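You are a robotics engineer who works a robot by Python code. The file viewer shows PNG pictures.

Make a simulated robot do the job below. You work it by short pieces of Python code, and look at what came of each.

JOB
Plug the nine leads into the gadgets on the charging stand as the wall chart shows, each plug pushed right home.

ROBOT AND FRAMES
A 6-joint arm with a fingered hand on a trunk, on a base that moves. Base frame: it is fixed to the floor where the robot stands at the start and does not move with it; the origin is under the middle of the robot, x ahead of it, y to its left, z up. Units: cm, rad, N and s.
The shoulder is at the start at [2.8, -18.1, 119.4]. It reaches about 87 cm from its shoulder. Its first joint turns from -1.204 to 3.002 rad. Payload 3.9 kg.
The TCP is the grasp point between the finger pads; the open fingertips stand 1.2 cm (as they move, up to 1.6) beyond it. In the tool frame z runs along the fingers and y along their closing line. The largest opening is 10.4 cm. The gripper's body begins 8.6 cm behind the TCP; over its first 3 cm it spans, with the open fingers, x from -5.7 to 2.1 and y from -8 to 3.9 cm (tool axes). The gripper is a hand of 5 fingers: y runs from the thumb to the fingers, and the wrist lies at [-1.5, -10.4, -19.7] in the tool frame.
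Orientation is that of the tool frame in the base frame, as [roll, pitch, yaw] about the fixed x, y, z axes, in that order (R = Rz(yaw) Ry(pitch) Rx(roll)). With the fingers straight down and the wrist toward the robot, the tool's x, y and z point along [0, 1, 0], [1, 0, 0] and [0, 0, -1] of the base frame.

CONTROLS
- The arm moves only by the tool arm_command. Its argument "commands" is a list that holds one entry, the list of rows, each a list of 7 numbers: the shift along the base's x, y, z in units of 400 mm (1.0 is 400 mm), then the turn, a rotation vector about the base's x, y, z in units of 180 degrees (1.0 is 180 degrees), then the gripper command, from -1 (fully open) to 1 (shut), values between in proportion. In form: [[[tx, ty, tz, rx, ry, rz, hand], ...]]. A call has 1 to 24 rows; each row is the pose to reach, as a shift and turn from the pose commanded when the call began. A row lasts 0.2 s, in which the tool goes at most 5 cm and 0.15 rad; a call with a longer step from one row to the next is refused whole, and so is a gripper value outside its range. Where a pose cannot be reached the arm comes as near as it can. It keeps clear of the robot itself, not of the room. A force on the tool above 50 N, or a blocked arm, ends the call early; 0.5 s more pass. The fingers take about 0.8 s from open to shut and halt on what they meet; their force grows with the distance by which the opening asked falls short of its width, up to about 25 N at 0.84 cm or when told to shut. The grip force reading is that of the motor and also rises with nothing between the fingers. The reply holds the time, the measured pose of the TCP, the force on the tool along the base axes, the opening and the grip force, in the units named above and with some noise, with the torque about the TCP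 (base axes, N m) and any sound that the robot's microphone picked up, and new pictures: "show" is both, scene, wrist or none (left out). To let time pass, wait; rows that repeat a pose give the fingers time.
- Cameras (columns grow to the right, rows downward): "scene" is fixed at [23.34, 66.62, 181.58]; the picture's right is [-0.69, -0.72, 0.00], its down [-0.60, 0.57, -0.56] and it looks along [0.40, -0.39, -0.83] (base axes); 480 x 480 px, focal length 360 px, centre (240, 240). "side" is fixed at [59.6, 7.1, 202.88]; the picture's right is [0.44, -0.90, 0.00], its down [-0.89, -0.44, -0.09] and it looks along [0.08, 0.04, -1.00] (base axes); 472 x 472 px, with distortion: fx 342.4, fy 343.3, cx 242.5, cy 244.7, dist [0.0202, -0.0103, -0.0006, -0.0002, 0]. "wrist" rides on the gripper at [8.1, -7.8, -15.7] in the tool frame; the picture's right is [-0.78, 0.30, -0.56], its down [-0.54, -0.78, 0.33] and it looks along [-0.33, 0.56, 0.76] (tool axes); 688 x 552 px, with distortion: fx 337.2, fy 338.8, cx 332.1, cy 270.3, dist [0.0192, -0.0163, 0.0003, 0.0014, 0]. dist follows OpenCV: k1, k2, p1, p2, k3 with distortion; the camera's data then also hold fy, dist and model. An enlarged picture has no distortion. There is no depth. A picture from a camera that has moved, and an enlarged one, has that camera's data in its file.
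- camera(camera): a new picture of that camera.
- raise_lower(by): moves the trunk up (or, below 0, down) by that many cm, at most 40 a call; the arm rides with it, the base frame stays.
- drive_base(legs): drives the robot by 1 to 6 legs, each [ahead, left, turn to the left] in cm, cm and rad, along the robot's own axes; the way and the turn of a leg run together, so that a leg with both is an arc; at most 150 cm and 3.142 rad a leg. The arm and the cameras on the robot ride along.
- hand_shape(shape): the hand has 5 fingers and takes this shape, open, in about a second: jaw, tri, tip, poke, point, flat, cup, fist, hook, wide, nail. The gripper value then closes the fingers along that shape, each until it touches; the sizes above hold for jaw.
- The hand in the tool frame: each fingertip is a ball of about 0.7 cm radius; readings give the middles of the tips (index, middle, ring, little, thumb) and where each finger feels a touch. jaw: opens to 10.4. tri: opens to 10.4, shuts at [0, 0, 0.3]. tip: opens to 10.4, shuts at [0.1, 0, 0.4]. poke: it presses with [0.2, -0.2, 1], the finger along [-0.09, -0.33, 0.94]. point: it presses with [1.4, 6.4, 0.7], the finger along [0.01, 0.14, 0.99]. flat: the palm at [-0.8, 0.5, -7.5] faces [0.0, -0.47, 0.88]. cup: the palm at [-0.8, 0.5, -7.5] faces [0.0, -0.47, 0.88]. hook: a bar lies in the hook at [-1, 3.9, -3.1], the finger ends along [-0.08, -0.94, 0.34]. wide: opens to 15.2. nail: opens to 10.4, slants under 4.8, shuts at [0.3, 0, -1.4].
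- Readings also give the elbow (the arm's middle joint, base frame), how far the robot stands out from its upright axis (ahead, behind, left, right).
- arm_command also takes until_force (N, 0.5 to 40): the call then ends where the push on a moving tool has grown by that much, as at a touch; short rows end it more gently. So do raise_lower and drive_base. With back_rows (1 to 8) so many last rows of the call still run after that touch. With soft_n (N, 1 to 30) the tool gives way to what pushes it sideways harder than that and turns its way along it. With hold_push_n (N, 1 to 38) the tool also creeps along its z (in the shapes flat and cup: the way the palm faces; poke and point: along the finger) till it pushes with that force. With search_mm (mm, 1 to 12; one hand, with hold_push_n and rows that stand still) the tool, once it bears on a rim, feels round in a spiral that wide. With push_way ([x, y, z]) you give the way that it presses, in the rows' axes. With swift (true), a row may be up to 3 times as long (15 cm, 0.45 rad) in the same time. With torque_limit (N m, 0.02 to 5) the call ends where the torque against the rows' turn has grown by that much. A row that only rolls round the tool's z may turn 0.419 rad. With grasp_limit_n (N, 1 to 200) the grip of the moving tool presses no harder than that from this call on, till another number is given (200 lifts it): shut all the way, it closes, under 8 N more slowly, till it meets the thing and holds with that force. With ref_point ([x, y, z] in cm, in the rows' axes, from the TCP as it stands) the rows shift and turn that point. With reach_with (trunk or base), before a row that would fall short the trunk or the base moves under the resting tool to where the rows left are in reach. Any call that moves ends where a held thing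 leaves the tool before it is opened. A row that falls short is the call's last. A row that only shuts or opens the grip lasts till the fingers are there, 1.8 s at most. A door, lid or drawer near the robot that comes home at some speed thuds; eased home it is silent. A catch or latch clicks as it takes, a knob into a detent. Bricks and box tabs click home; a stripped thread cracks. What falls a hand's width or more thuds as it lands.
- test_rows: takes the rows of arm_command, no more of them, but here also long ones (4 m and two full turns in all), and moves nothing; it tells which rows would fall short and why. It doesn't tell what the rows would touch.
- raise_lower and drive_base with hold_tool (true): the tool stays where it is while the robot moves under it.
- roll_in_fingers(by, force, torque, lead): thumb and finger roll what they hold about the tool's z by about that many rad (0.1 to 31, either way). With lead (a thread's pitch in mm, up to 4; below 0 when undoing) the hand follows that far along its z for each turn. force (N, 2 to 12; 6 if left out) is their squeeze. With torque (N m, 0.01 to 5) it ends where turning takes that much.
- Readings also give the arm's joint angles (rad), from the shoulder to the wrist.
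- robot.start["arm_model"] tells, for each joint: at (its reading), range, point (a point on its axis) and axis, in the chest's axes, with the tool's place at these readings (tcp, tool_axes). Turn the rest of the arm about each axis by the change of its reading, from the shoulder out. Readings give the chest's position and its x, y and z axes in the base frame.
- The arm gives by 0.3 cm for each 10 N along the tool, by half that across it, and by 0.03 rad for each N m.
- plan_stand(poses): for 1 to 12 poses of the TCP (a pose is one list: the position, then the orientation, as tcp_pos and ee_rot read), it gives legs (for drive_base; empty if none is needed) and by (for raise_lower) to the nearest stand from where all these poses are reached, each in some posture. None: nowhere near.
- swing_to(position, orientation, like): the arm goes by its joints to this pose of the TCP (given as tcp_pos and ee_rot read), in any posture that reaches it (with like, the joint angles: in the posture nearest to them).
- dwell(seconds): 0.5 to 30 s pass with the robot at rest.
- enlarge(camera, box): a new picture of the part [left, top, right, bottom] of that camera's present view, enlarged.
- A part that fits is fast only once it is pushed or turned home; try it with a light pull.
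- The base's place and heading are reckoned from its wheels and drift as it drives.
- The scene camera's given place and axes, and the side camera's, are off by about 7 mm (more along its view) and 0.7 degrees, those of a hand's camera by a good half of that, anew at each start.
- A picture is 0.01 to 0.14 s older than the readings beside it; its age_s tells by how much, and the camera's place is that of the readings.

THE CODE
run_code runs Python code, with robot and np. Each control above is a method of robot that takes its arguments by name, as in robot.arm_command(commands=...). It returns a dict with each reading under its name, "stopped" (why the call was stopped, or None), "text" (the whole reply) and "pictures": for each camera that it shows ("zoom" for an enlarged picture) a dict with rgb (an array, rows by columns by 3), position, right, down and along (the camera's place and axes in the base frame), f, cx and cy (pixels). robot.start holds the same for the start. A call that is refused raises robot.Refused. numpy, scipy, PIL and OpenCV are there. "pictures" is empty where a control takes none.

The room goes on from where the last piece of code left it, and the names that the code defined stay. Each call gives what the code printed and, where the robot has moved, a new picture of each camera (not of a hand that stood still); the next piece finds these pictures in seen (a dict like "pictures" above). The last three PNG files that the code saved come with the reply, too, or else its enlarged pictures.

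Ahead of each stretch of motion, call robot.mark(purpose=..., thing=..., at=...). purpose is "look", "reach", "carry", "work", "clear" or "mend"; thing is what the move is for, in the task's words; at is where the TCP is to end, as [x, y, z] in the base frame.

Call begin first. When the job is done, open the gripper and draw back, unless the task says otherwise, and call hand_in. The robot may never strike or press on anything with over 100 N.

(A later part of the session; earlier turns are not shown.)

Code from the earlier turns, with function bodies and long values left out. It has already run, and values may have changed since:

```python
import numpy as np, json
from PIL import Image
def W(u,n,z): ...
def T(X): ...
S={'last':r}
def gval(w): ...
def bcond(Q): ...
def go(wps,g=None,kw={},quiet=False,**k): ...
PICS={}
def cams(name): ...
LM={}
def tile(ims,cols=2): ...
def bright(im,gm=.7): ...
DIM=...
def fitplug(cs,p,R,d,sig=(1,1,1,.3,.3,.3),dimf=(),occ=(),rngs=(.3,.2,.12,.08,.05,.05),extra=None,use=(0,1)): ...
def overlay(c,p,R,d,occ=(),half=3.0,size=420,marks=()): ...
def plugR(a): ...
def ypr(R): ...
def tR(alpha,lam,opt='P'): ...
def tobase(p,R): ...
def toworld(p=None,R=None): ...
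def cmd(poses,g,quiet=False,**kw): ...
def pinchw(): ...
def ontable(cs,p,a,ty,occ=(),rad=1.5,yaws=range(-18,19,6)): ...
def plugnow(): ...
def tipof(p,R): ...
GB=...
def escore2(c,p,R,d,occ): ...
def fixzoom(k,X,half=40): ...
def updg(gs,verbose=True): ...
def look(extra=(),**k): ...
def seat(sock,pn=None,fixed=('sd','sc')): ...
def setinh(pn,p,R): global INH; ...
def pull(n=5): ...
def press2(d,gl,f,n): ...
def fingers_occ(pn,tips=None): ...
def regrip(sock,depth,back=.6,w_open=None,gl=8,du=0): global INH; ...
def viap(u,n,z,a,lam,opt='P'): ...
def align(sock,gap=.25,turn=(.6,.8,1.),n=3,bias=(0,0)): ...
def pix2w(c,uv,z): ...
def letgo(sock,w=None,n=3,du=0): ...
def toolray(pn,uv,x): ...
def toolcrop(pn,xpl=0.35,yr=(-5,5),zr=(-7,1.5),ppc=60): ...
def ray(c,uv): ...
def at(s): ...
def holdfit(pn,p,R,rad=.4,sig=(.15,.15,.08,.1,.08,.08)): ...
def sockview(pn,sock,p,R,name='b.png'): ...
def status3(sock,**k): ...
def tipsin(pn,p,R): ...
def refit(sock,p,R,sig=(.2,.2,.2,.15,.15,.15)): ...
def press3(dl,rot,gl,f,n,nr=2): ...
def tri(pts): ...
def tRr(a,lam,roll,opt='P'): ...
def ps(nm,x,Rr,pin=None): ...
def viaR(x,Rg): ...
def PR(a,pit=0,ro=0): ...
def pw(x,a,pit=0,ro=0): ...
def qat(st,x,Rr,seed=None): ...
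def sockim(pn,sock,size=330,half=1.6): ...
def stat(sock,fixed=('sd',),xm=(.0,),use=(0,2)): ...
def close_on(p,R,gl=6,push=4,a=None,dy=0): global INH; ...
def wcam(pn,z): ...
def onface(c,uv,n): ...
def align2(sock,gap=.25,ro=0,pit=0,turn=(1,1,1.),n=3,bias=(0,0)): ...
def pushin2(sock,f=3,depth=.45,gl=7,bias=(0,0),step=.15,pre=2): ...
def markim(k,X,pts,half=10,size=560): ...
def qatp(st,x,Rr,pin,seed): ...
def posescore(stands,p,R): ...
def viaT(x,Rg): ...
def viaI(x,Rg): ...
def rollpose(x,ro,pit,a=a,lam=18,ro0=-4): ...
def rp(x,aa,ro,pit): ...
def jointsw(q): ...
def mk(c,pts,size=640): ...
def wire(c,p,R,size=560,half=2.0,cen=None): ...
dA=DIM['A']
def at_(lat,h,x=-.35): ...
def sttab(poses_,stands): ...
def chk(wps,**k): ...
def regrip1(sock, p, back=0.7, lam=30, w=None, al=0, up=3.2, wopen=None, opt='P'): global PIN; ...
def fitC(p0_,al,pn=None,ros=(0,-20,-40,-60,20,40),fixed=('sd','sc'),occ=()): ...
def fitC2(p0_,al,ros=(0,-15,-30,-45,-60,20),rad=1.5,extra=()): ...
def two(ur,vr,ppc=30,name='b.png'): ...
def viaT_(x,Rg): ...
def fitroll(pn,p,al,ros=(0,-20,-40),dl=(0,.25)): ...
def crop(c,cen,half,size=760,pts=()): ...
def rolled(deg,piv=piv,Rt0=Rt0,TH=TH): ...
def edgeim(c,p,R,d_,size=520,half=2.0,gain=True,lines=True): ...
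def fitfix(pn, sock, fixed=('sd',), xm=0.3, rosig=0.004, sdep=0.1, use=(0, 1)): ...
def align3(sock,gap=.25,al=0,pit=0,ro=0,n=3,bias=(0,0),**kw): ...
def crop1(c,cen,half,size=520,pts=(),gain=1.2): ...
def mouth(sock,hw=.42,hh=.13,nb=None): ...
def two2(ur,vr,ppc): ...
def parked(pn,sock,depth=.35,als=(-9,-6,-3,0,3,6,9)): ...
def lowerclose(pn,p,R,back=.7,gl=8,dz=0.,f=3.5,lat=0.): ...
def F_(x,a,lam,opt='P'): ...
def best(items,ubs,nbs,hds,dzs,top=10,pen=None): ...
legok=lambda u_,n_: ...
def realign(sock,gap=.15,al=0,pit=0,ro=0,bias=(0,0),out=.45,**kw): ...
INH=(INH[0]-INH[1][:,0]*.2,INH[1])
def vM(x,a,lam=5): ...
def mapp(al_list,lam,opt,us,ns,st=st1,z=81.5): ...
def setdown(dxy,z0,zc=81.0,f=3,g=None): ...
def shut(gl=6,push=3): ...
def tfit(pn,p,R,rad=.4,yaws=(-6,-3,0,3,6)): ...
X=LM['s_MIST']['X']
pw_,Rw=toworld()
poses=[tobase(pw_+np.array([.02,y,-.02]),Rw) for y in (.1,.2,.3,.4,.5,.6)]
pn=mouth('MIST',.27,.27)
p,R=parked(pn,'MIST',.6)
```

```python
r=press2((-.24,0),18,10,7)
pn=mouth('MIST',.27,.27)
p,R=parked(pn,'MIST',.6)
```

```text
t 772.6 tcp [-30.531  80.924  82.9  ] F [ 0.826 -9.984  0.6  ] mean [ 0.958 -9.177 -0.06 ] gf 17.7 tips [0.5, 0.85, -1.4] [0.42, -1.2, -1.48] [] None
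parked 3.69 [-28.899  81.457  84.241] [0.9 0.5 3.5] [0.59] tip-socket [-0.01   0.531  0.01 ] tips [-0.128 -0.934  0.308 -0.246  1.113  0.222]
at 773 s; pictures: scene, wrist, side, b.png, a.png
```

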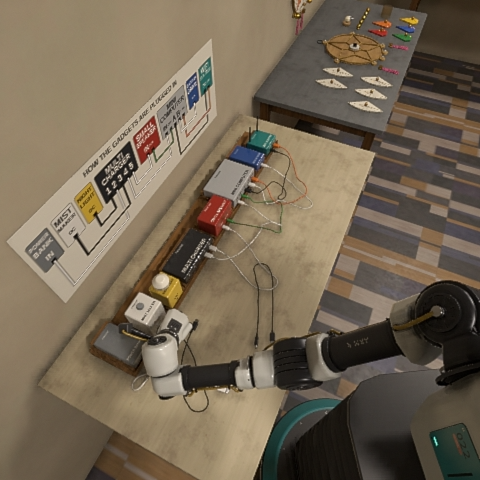

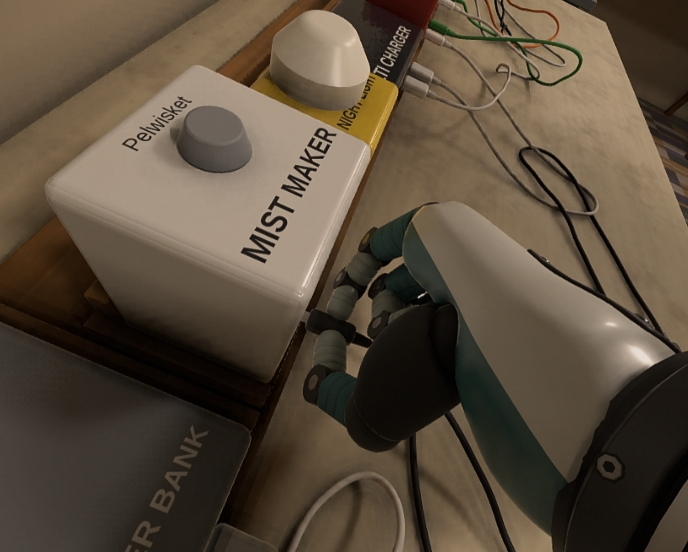

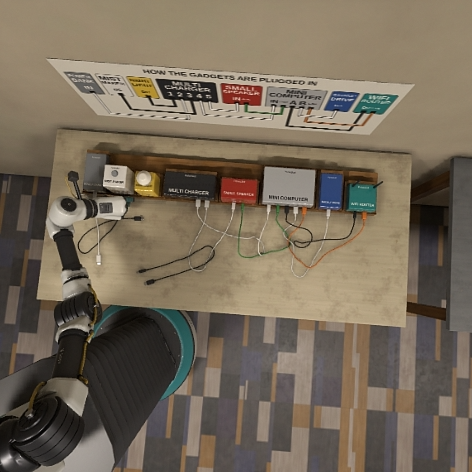

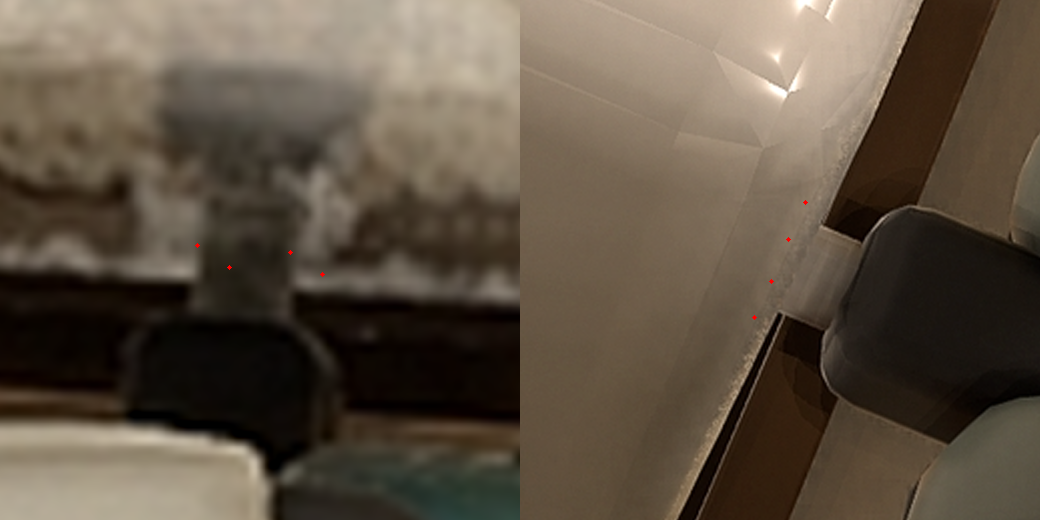

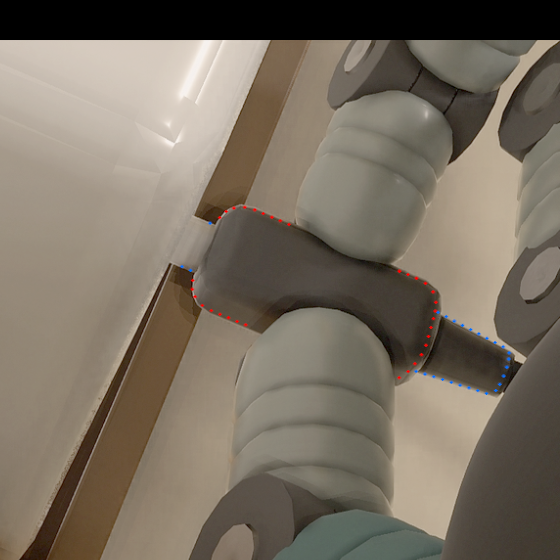

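```python
old={k:l['X'].copy() for k,l in LM.items()}
print(GB['MIST'],[ (k,l['X'],l['grp']) for k,l in LM.items() if 'MIST' in l['grp']])
z=fixzoom('sd',[-29,86,88]); z2=fixzoom('sc',[-29,86,88])
Image.fromarray(tile([bright(z['rgb']),bright(z2['rgb'])],2)).save('b.png')
updg(['MIST']); print(S['last']['touch'])
```

```text
(-32.5, -25.3, 92.8) [('tMIST0', array([-29.016,  89.44 ,  92.796]), 'tMIST'), ('tMIST1', array([-30.916,  84.884,  92.795]), 'tMIST'), ('tMIST2', array([-27.682,  84.883,  92.796]), 'tMIST'), ('s_MIST', array([-28.925,  83.13 ,  84.251]), 'fMIST'), ('l_MIST', array([-28.921,  83.13 ,  85.793]), 'fMIST')]
MIST shift [0.006 0.089] turn 0.01 deg 3
[[0.37, 0.39, -1.14], None, None, None, [0.17, -0.7, -1.14]]
at 773 s; pictures: b.png
```

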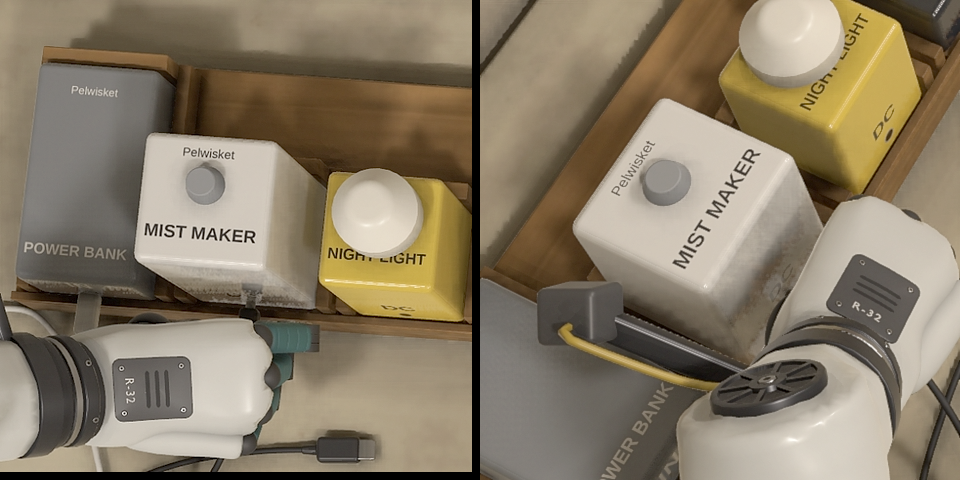

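```python
r=press2((0,.0),22,16,10)
pn=mouth('MIST',.27,.27)
p,R=parked(pn,'MIST',.8)
```

```text
t 774.9 tcp [-30.577  81.468  82.88 ] F [  1.032 -14.68    0.3  ] mean [  0.448 -12.134   0.28 ] gf 22.0 tips [0.44, 0.86, -1.43] [0.39, -1.17, -1.55] ['heard: snap'] None
parked 3.55 [-28.87   81.781  84.134] [-1.2  3.3  1.2] [0.7] tip-socket [0.102 0.851 0.008] tips [ 0.099 -0.893  0.352 -0.081  1.133  0.405]
at 775 s; pictures: scene, wrist, side, b.png, a.png
```

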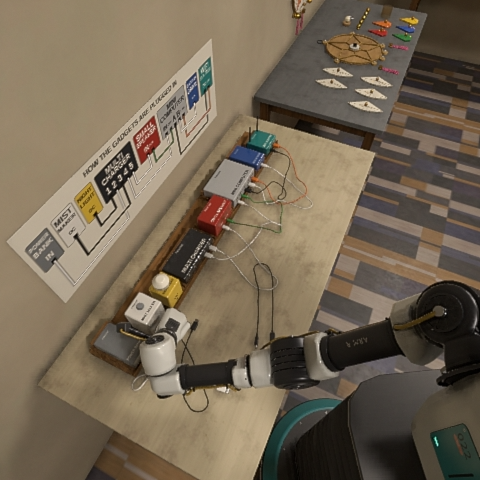

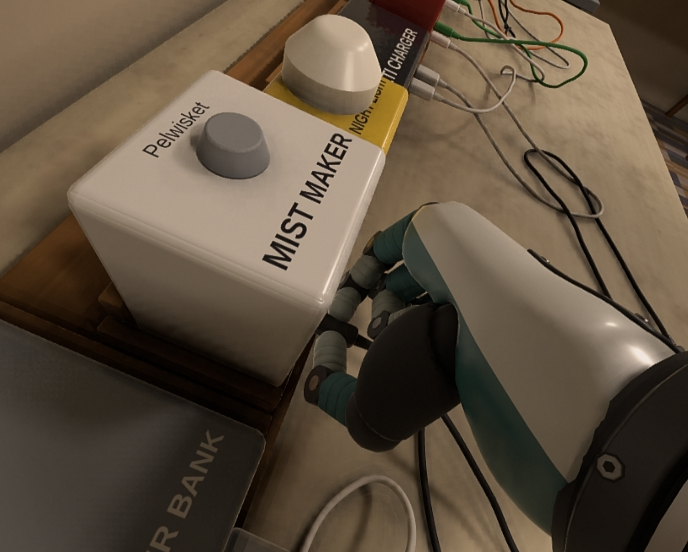

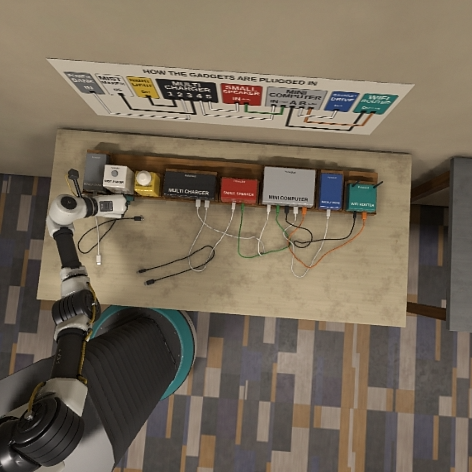

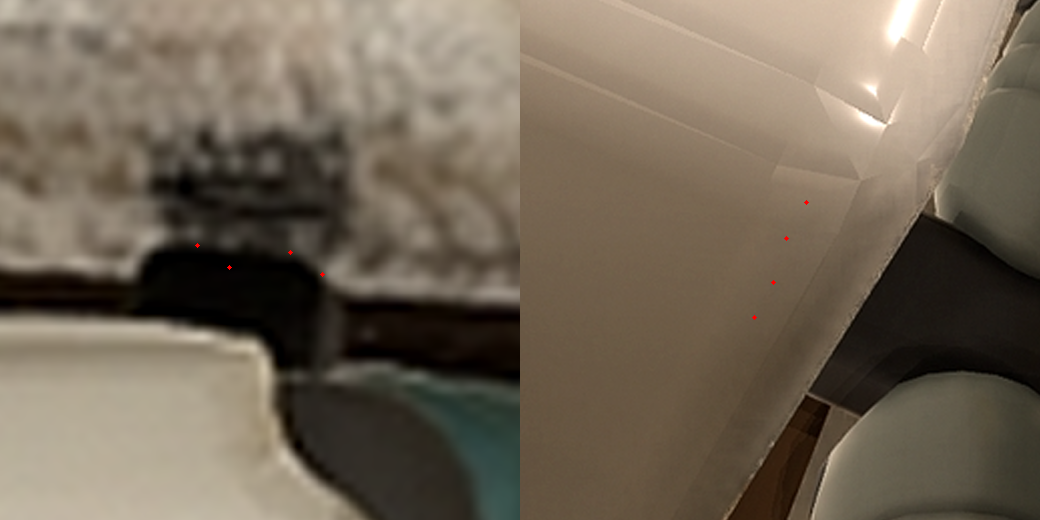

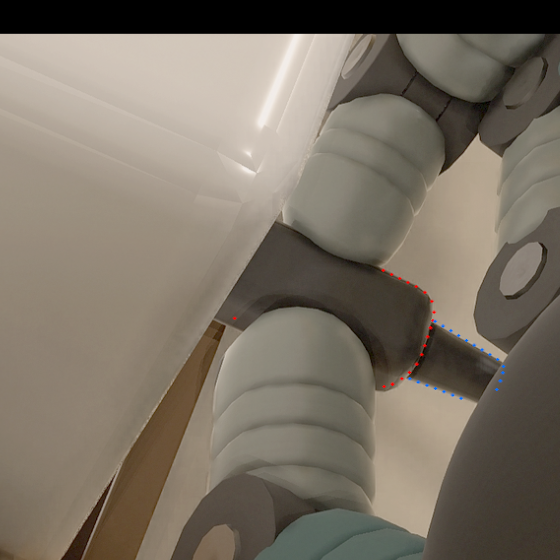

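```python
robot.mark(purpose='work',thing='light pull on the mist DC plug',at=list(S['last']['tcp_pos']))
r=pull()
pn=look(); p,R=parked(pn,'MIST',.85)
two((-48,2),(88,48),18,'b.png')
```

```text
t 776.0 tcp [-30.591  80.937  82.78 ] F [ 0.151  4.235 -1.3  ] w 0.53 gf 9.6 q [ 0.59   0.065  0.808 -0.677 -1.461  2.26 ] stop None
    ['mean force: [-1.61, -0.7, -1.16]', 'touch: [[0.27, 0.47, -1.27], -, -, -, [0.5, -0.68, -1.12]]', "joints allow a turn about the tool's z of: [0.698, -4.014]"]
w268 n 8 jit [-0.115  0.157  0.197 -0.002  0.002 -0.002] tool [-28.947  81.572  83.007]
parked 3.44 [-28.96   81.615  84.211] [-0.3  1.   1.5] [0.7] tip-socket [-0.023  0.689 -0.003] tips [-0.136 -0.925  0.374 -0.114  1.373  0.566]
at 776 s; pictures: scene, wrist, side, a.png, b.png
```

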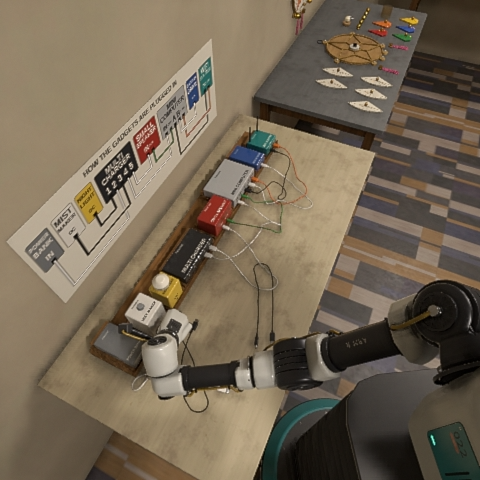

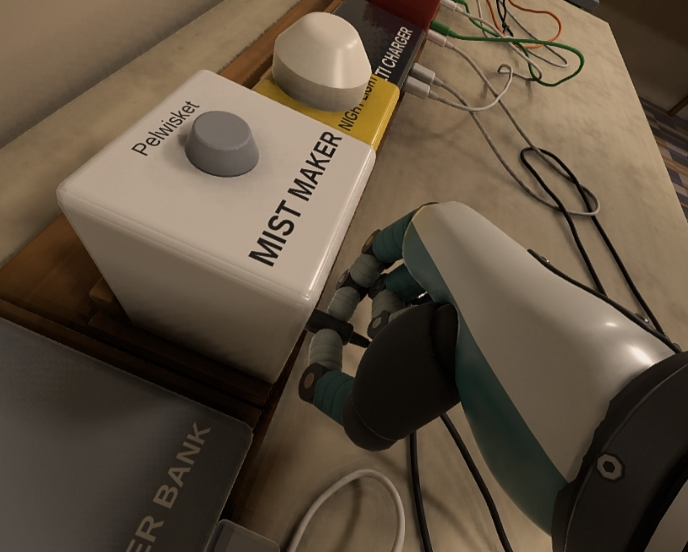

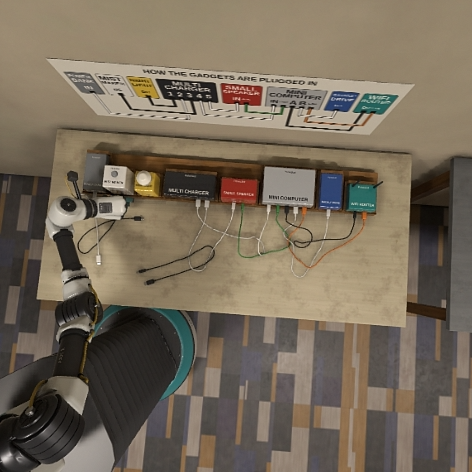

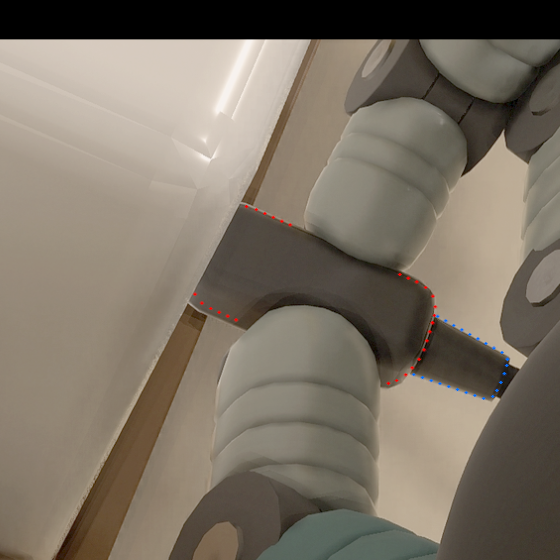

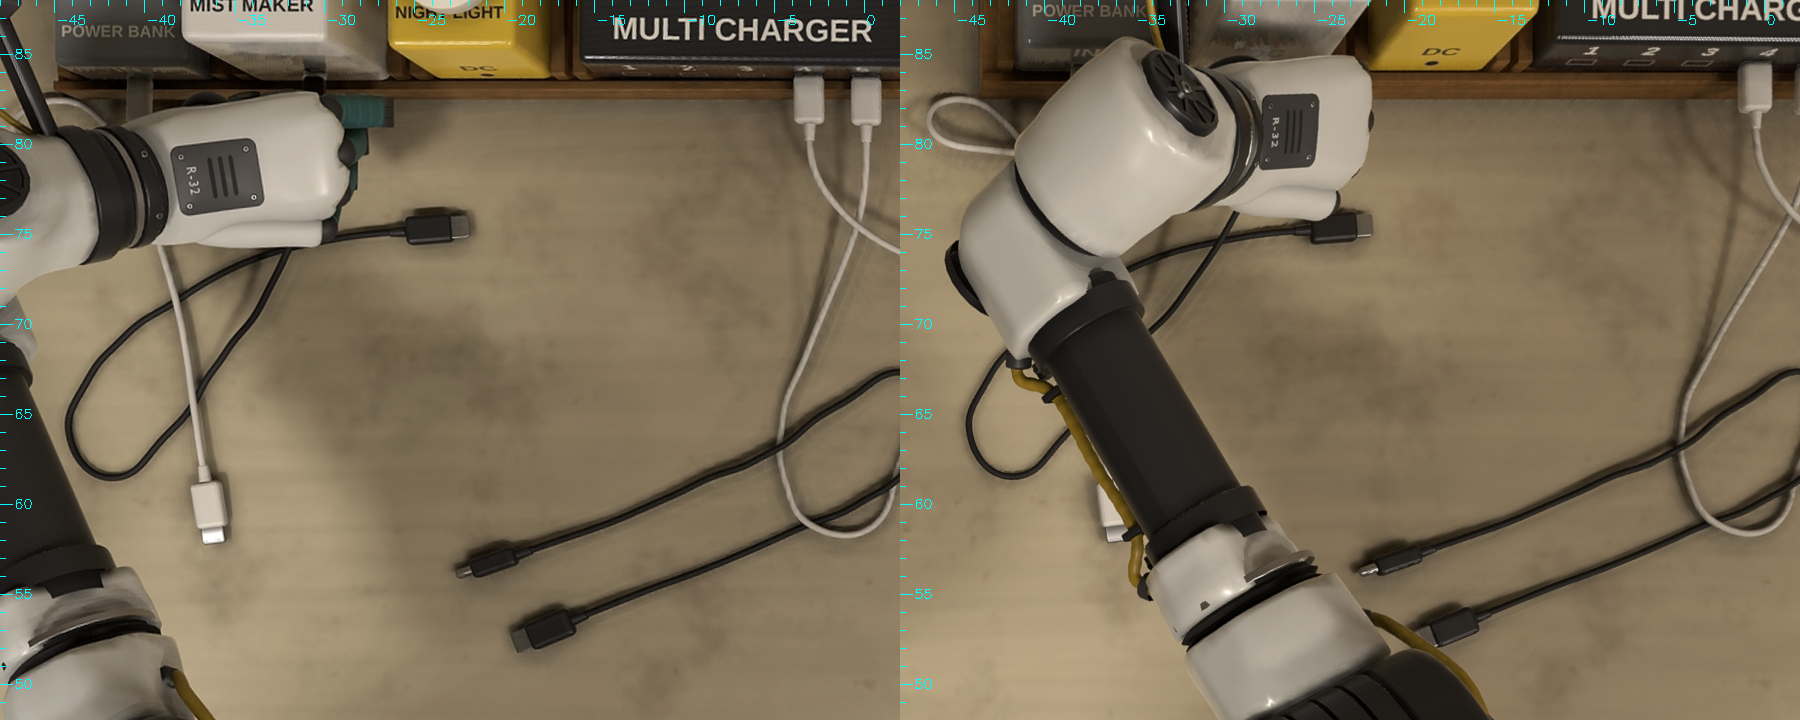

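```python
updg(['MIST','CH','NIGHT'])
cs=[fixzoom('sd',[-24,75.2,81],25),fixzoom('sc',[-24,75.2,81],25)]
pA,RA,_,inf=ontable(cs,(-24.1,75.3),-88,'A'); print(pA,ypr(RA),inf['inl'])
Image.fromarray(tile([bright(overlay(c,pA,RA,dA,size=400,half=3)) for c in cs],2)).save('a.png')
stn=[(-34,15,np.radians(30.6),12)]
print('M'); mapp([-88,-30,0,28,40],5,'M',range(-26,-3,2),range(78,62,-2),st=stn)
print('P'); mapp([-45,-35,-25,-10,0],17,'P',range(-26,-3,2),range(82,62,-2),st=stn)
```

```text
MIST shift [-0.061 -0.082] turn -0.03 deg 3
CH shift [-0.037  0.002] turn -0.59 deg 4
NIGHT shift [ 0.016 -0.012] turn -0.02 deg 2
[-24.046  75.246  80.744] [-86.4  -0.3   1.4] [0.51, 0.57]
M
78 999999999887  888777665554  555544332...  ............  ............
76 999999999887  988877666555  766655544320  333220......  ............
74 999999999877  998877666655  777766655443  554443321...  3333220.....
72 999999999876  998877666555  887776665544  66655544332.  5554443321..
70 899999998776  998877665555  988777666554  777666554433  555555544321
68 689999998765  998876654443  998877666555  877776665544  556666555443
66 469999987654  998876544322  998877666555  888777666554  666676665554
64 258999987654  988776543211  998877665544  988777666555  667777666555
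P
82 ............  ............  ............  .01233344444  234455666666
80 ............  ............  ...011223333  234455666666  456677788887
78 ............  ...011223333  012344455555  456677788887  677889999988
76 ...011223333  012334455555  344566666677  677778888888  889999999999
74 012233333444  344334444455  554455555566  777777777888  788889999999
72 112222222233  332223333344  444444444555  666666667778  567888889999
70 111111111122  222222222233  333333334445  555566666677  456778888999
68 000000000011  111111111222  222223333344  345555556667  234577788899
66 ........0000  000000111112  222222222334  123555555666  012457777889
64 ..........00  000000000111  122222222233  .01345555566  ..0235777889
at 776 s; pictures: a.png
```

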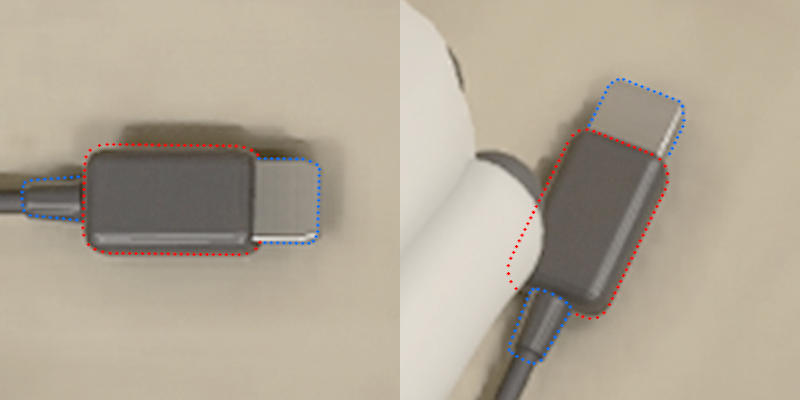

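```python
items=[('pickP',F_((-24.6,75.2,81.2),-86,15)),('C3',F_((-5.6,81,84.4),0,15))]
best(items,range(-70,-10,5),(8,12,15,20),range(-50,60,10),(0,6,12,16),pen=legok)
items=[('pickP',F_((-24.6,75.2,81.2),-70,15)),('C3',F_((-5.6,81,84.4),0,15))]
best(items,range(-70,-10,5),(8,12,15,20),range(-50,60,10),(0,6,12,16),pen=legok)
```

```text
                         ['pickP', 'C3']
(-30, 20, 50, 16) [0.07 0.36]
(-35, 20, 50, 16) [0.05 0.31]
(-40, 15, 50, 12) [0.02 0.2 ]
(-20, 20, 50, 12) [0.01 0.22]
(-45, 15, 50, 12) [0.01 0.17]
(-35, 12, 50, 6) [-0.03  0.08]
(-25, 20, 30, 6) [-0.07  0.22]
(-25, 20, 50, 16) [-0.08  0.4 ]
(-35, 15, 50, 12) [-0.12  0.25]
(-35, 20, 40, 16) [-0.15  0.41]
                         ['pickP', 'C3']
(-25, 20, 50, 16) [0.1 0.4]
(-65, 15, 40, 6) [0.08 0.08]
(-30, 15, 50, 12) [0.05 0.3 ]
(-35, 20, 40, 16) [0.05 0.41]
(-25, 20, 40, 12) [0.04 0.3 ]
(-30, 20, 50, 16) [0.03 0.36]
(-65, 15, 30, 0) [0.03 0.13]
(-35, 15, 50, 12) [0.03 0.25]
(-40, 15, 50, 12) [0.03 0.2 ]
(-60, 12, 50, 6) [0.02 0.09]
at 776 s; pictures: none, as the robot has not moved
```

```python
x0=pinchw(); _,Rw=toworld(); print(x0)
aA=-86.4
wps=[viaR(x0+[0,-.35,1.9],Rw),viaR([-27.6,78.0,86.5],tR(28,10,'P')),vM([-24.6,75.6,84.6],aA-12),vM([pA[0]-.1,pA[1],82.5],aA)]
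Q=chk(wps)
```

```text
[-29.094  81.351  84.716]
rows 14 err 0.0001 margin 0.47 min|j6| 1.05 maxstep 0.16 end [ 0.074  0.338  1.517 -0.044 -1.049  0.52 ]
cond [-0.26 -0.3  -0.34 -0.38 -0.4  -0.42 -0.43 -0.43 -0.44 -0.44 -0.44 -0.44 -0.44 -0.44 -0.44] q2min 0.07 body 0.26
every row is in reach
fingertips at the last pose, as now bent (base frame): [[61.1, 51.5, 82.0], [60.4, 50.2, 86.7], [61.0, 48.7, 87.5], [61.4, 47.6, 88.1], [59.1, 50.7, 82.2]]
at 776 s; pictures: scene, wrist, side
```

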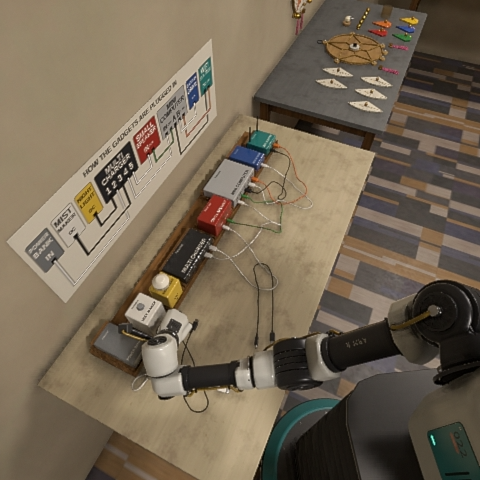

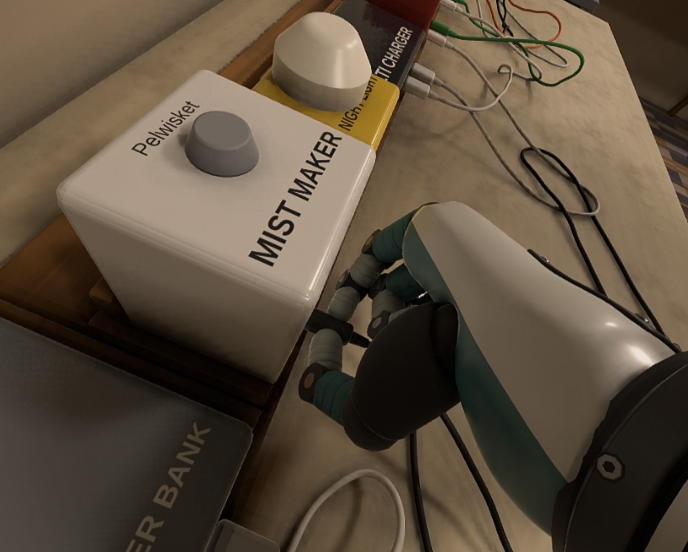

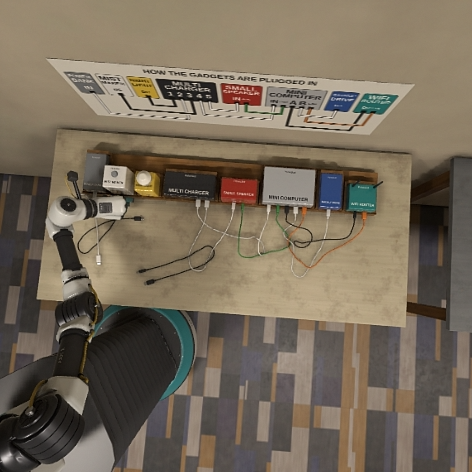

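```python
robot.mark(purpose='clear',thing='mist DC plug',at=list(wps[0][0]))
letgo('MIST',w=1.7)
robot.mark(purpose='reach',thing='black lead USB plug',at=list(wps[-1][0]))
S['ty']='A'
r=go(wps,gval(2.6),gwin=(.3,.7),vmax=3.5)
pn=look(); p,R=tfit(pn,pA,plugR(aA))
updg(['MIST']); Image.fromarray(tile(seat('MIST',pn),3)).save('b.png')
```

```text
centre by [0.1 0.  0. ]
t 781.9 tcp [-25.185  74.736  80.75 ] F [ 0.409 -0.052 -0.5  ] w 2.65 gf 0.1 q [ 0.072  0.333  1.532 -0.052 -1.065  0.522] stop None
    ["joints allow a turn about the tool's z of: [2.094, -2.094]"]
w269 n 4 jit [ 0.035 -0.021  0.026  0.     0.    -0.001] tool [-23.489  75.114  80.674]
tfit 2.85 [-23.991  75.299  80.69 ] [-86.1  -0.2  -0.7] [0.95] tips [ 0.218  1.704  1.636  0.199 -2.327  1.722]
MIST shift [-0.059 -0.11 ] turn 0.00 deg 3
MIST gap 0.03 off [-0.049  0.088] [-0.3 -2.1  1. ] [0.75, 0.36, 0.5]
at 782 s; pictures: scene, wrist, side, a.png, b.png
```

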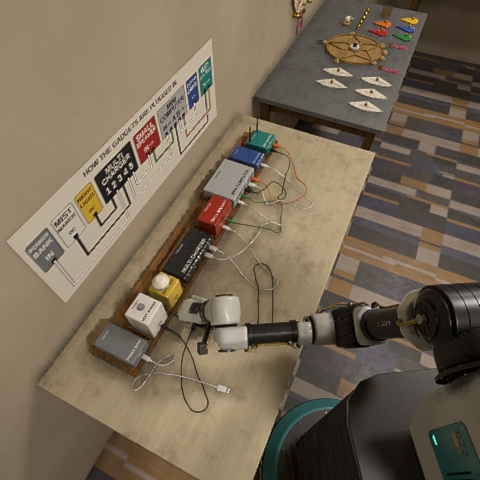

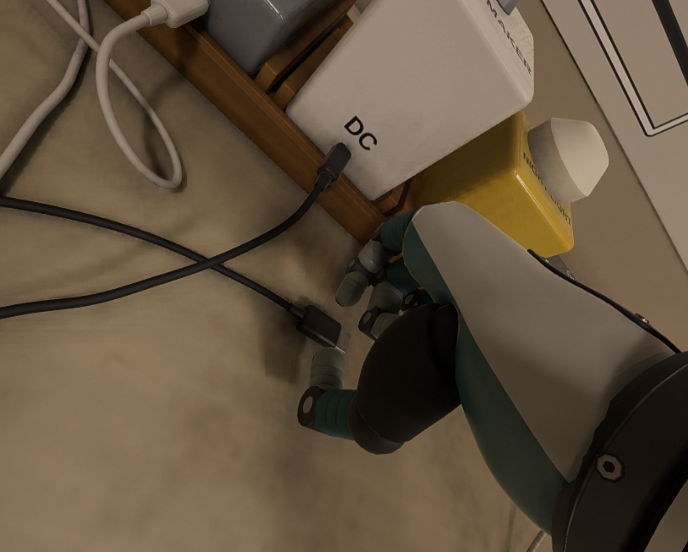

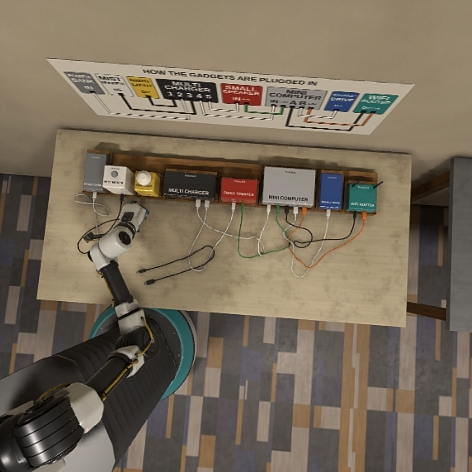

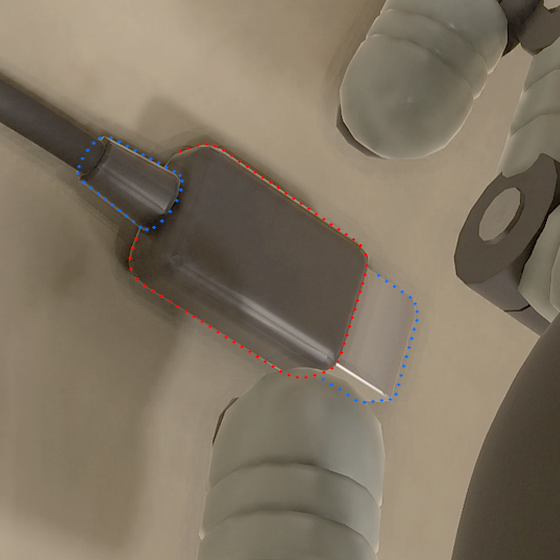

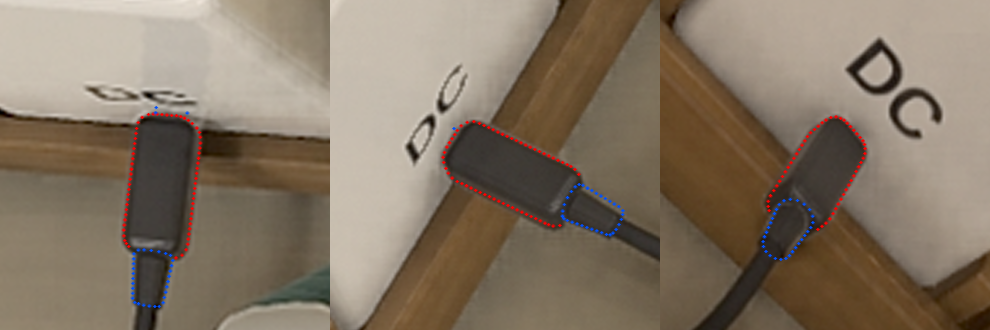

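```python
q=tipsin(pn,p,R).reshape(2,3).mean(0); e=R@(np.array([-.1,0,0])-q*[1,1,0]); print(e)
r=setdown(e,pinchw()[2],f=3)
r=shut(6,3.5)
pn=look(); p,R=tfit(pn,p,R); setinh(pn,p,R); print(INH[0])
```

```text
[-0.329  0.29  -0.003]
t 784.0 tcp [-25.47   75.245  79.36 ] F [-0.166 -0.15   1.8  ] w 2.57 gf 0.1 q [ 0.094  0.314  1.466 -0.072 -1.016  0.52 ] stop stopped in row 8: the force on the tool changed by as much as was asked; the commanded pose now lies on the row's line, as far along as the tool got
    ['touch: [[0.57, 1.61, -0.6], -, -, -, -]', "joints allow a turn about the tool's z of: [1.92, -1.92]", "stopped in row 8: the force on the tool changed by as much as was asked; the commanded pose now lies on the row's line, as far along as the tool got"]
pinch at [-24.264  75.441  80.927]
t 786.3 tcp [-25.208  75.228  79.36 ] F [ 0.543 -0.534  3.2  ] w 1.24 gf 6.1 q [ 0.093  0.314  1.463 -0.072 -1.011  0.522] stop None
    ['mean force: [0.34, 0.16, 3.17]', 'touch: [[0.33, 0.94, -1.06], -, -, -, [0.22, -0.93, -1.4]]', "joints allow a turn about the tool's z of: [1.92, -1.92]"]
[[0.37, 1.27, -1.37], [-0.9, -0.47, -5.52], [-2.5, -0.79, -6.39], [-3.58, -0.81, -6.89], [0.31, -1.52, -1.54]]
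w270 n 3 jit [ 0.04  -0.081  0.095  0.    -0.    -0.   ] tool [-23.752  75.598  79.329]
tfit 2.97 [-24.036  75.485  80.697] [-85.5   0.2  -0.6] [0.78] tips [-0.151  1.346  0.19  -0.14  -1.447  0.321]
[ 0.176 -0.087 -1.388]
at 786 s; pictures: scene, wrist, side, a.png
```

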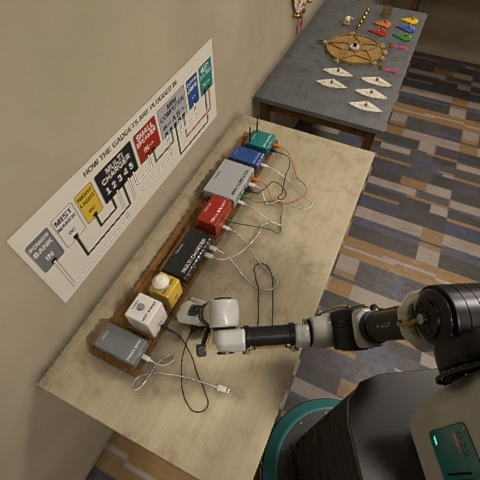

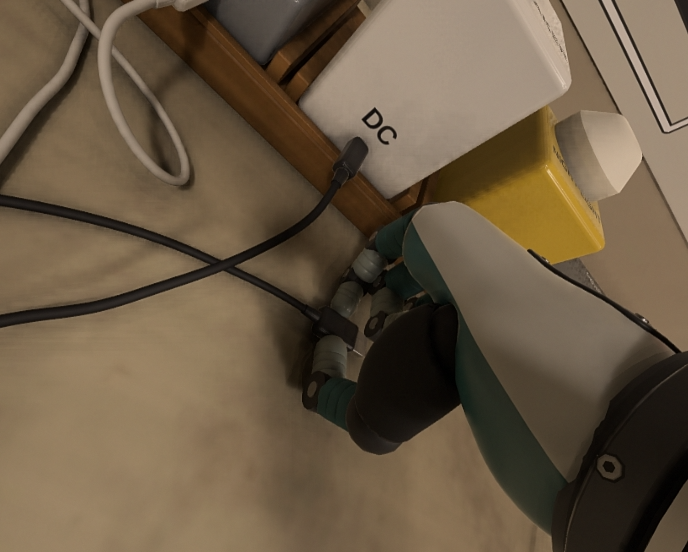

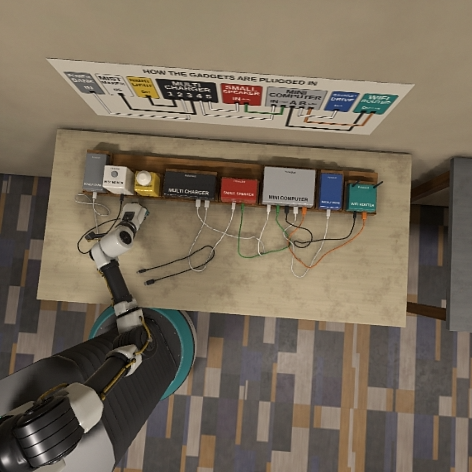

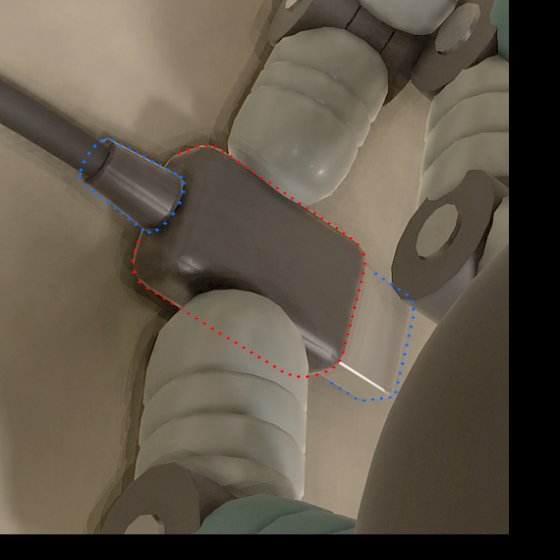

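```python
wps=[pw([p[0]+.3,p[1]-.2,81.6],-86),pw([-17,71.3,81.9],-98),pw([-11,68,81.9],-80),pw([-9.5,69.5,81.8],-30),pw([-11.3,72,81.5],12),pw([-13.2,73,81.15],28)]
Q=chk(wps,vmax=2.5,wmax=.12)
assert bcond(Q).max()<-.08 and Q[:,3].min()>.5
robot.mark(purpose='carry',thing='black lead USB plug, turned toward the charger',at=list(wps[-1][0]))
r=go(wps,1.0,vmax=2.5,wmax=.12,kw=dict(grasp_limit_n=8))
pn=look(); two((-48,2),(88,54),18,'b.png')
Image.fromarray(bright(overlay(cams(pn)[PICS[pn]['pinch']],*plugnow(),dA,size=500,half=3))).save('a.png')
```

```text
rows 24 err 0.0001 margin 0.37 min|j6| 0.48 maxstep 0.29 end [ 0.583  0.687  0.621  1.183 -1.641 -2.138]
cond [-0.43 -0.44 -0.44 -0.43 -0.43 -0.4  -0.34 -0.29 -0.26 -0.23 -0.21 -0.19 -0.18 -0.18 -0.19 -0.22 -0.23 -0.23 -0.22 -0.21 -0.19 -0.17 -0.14 -0.1  -0.07] q2min 0.32 body 0.36
every row is in reach
fingertips at the last pose, as now bent (base frame): [[61.4, 41.1, 81.0], [63.2, 40.6, 85.3], [64.5, 41.6, 86.2], [65.2, 42.3, 86.8], [63.5, 39.3, 81.1]]
Traceback (most recent call last):
  File "code477", line 3, in <module>
    assert bcond(Q).max()<-.08 and Q[:,3].min()>.5
           ^^^^^^^^^^^^^^^^^^^^^^^^^^^^^^^^^^^^^^^
AssertionError
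at 786 s; pictures: scene, wrist, side
```

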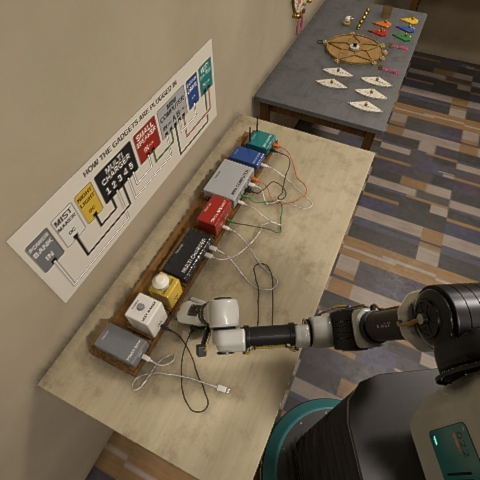

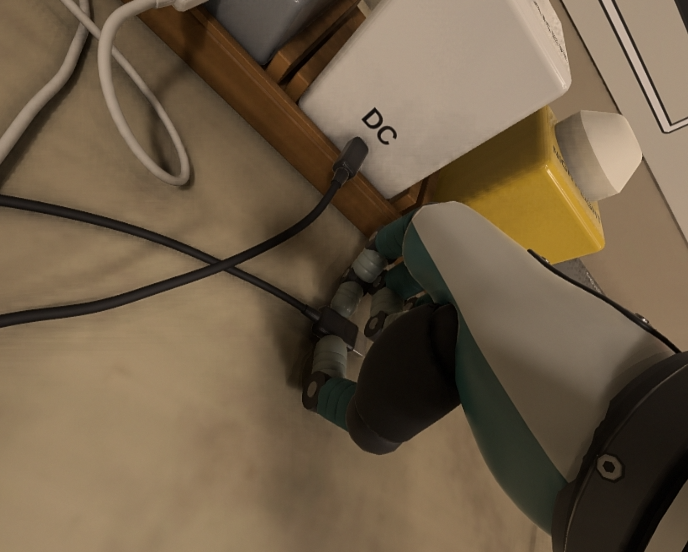

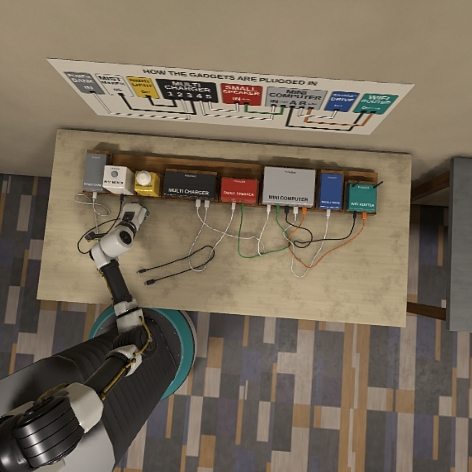

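```python
wps=[pw([p[0]+.3,p[1]-.2,81.6],-86),pw([-17,71.3,81.9],-98),pw([-11.5,68,81.9],-80),pw([-10,69,81.8],-30),pw([-11.8,71.2,81.5],10),pw([-14,72.2,81.15],25)]
Q=chk(wps,vmax=2.5,wmax=.12)
assert bcond(Q).max()<-.08 and Q[:,3].min()>.5
robot.mark(purpose='carry',thing='black lead USB plug, turned toward the charger',at=list(wps[-1][0]))
r=go(wps,1.0,vmax=2.5,wmax=.12,kw=dict(grasp_limit_n=8))
pn=look(); two((-48,2),(88,54),18,'b.png')
Image.fromarray(bright(overlay(cams(pn)[PICS[pn]['pinch']],*plugnow(),dA,size=500,half=3))).save('a.png')
```

```text
rows 23 err 0.0001 margin 0.40 min|j6| 0.48 maxstep 0.29 end [ 0.432  0.713  0.844  1.29  -1.603 -1.979]
cond [-0.43 -0.44 -0.44 -0.43 -0.43 -0.4  -0.33 -0.29 -0.26 -0.23 -0.21 -0.19 -0.18 -0.18 -0.2  -0.23 -0.24 -0.23 -0.23 -0.22 -0.2  -0.18 -0.16 -0.14] q2min 0.32 body 0.36
every row is in reach
fingertips at the last pose, as now bent (base frame): [[60.4, 41.6, 81.0], [62.2, 41.0, 85.3], [63.5, 41.9, 86.2], [64.3, 42.6, 86.8], [62.4, 39.7, 81.1]]
t 791.4 tcp [-15.732  72.388  79.58 ] F [-0.311 -0.523  0.   ] w 0.96 gf 8.0 q [ 0.398  0.719  0.904  1.306 -1.593 -1.948] stop None
    ['touch: [[0.2, 0.73, -1.15], -, -, -, [0.25, -0.97, -1.29]]', "joints allow a turn about the tool's z of: [4.887, -0.349]"]
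w271 n 3 jit [-0.041 -0.002  0.106  0.     0.001  0.   ] tool [-14.23   72.387  79.634]
at 791 s; pictures: scene, wrist, side, b.png, a.png
```

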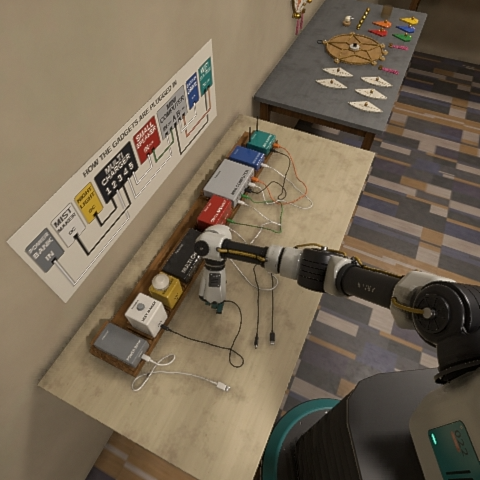

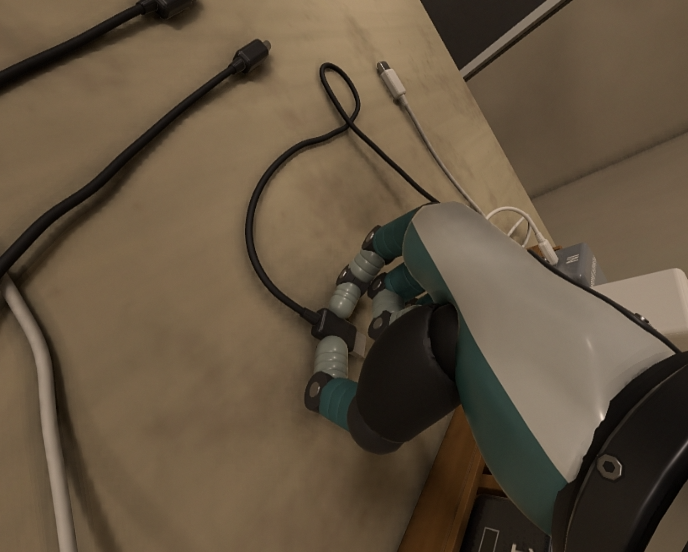

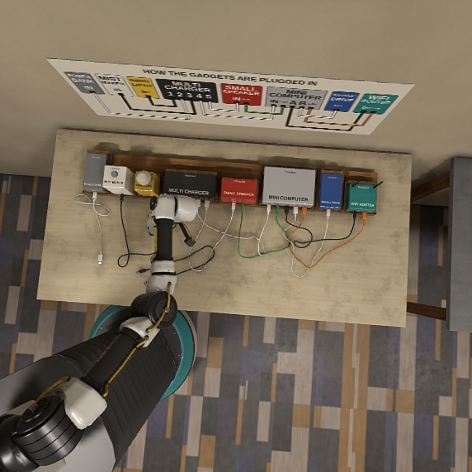

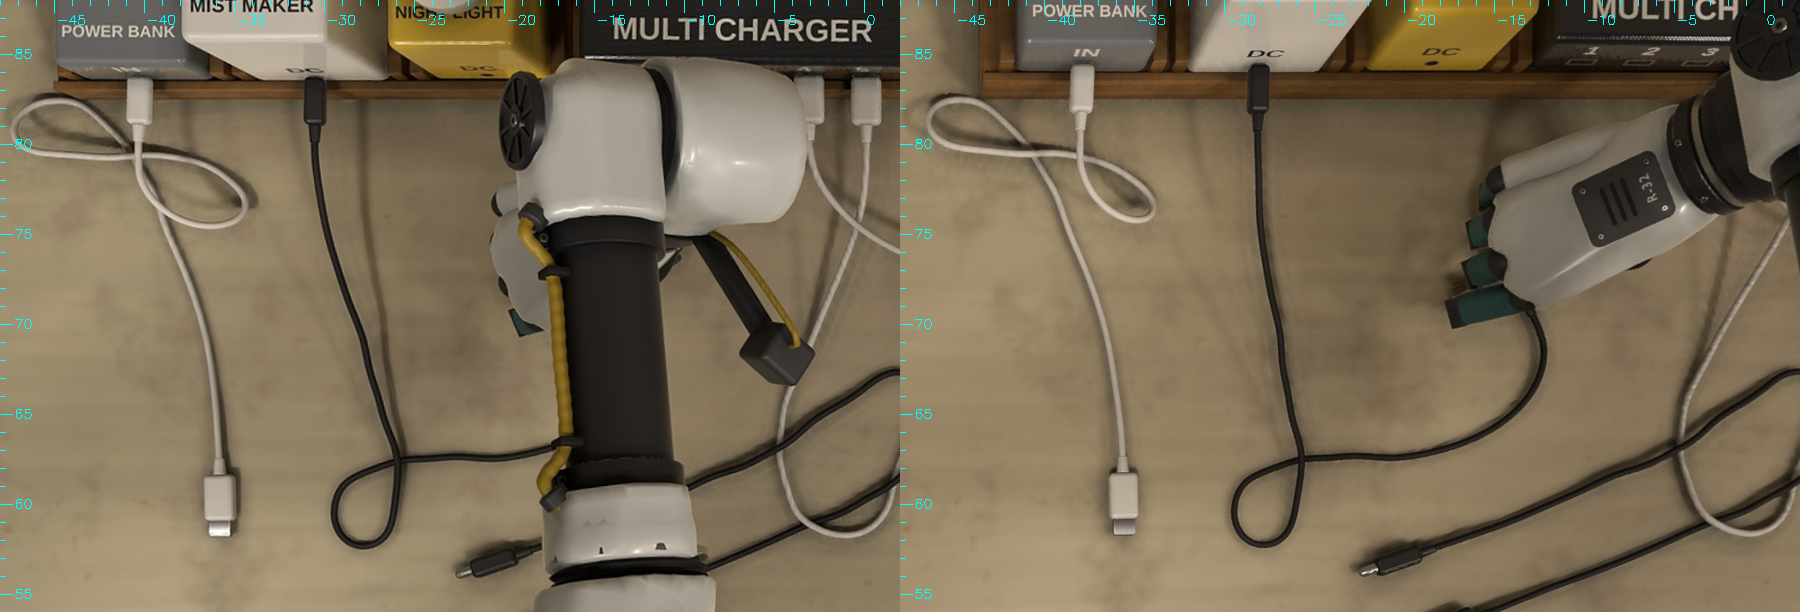

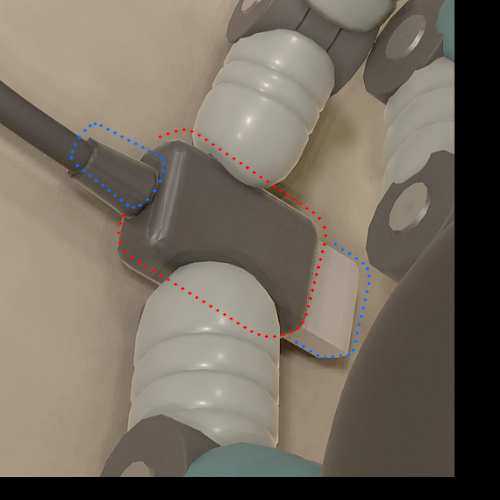

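```python
def fitrollA(pn,p,al,ros=(0,-25,-50,-75,25,50),ty='A',pits=(0,)):
    d=DIM[ty]; c=cams(pn)[PICS[pn]['pinch']]; occ=fingers_occ(pn); res_=[]
    for ro in ros:
      for pit in pits:
        p2,R2,_,inf=fitplug([c],p,PR(al,pit,ro),d,sig=(.3,.25,.2,.15,.1,.1),occ=occ,rngs=(.3,.2,.15,.1,.07,.05)); res_.append((escore2(c,p2,R2,d,occ),p2,R2,inf['inl']))
    res_.sort(key=lambda t:-t[0])
    for e_,p2,R2,inl in res_[:4]: print(round(e_,2),p2,ypr(R2),inl)
    _,p2,R2,_=res_[0]; print('tips',tipsin(pn,p2,plugR(ypr(R2)[0]))); Image.fromarray(tile([bright(overlay(c,p2,R2,d,occ,size=560,half=3)),edgeim(c,p2,R2,d,560)],2)).save('a.png'); return p2,R2
p,R=plugnow(); p2,R2=fitrollA(pn,p,25)
```

```text
3.06 [-13.977  72.231  80.911] [28.9 -2.6 -4. ] [0.85]
3.0 [-14.     72.251  80.886] [28.9 -3.  -0.9] [0.84]
3.0 [-13.953  72.21   80.936] [28.7 -2.1 -6.1] [0.84]
2.27 [-14.091  72.422  80.87 ] [27.2  0.2 42.4] [0.52]
tips [-0.08   1.315  0.18  -0.102 -1.264  0.388]
at 791 s; pictures: a.png
```

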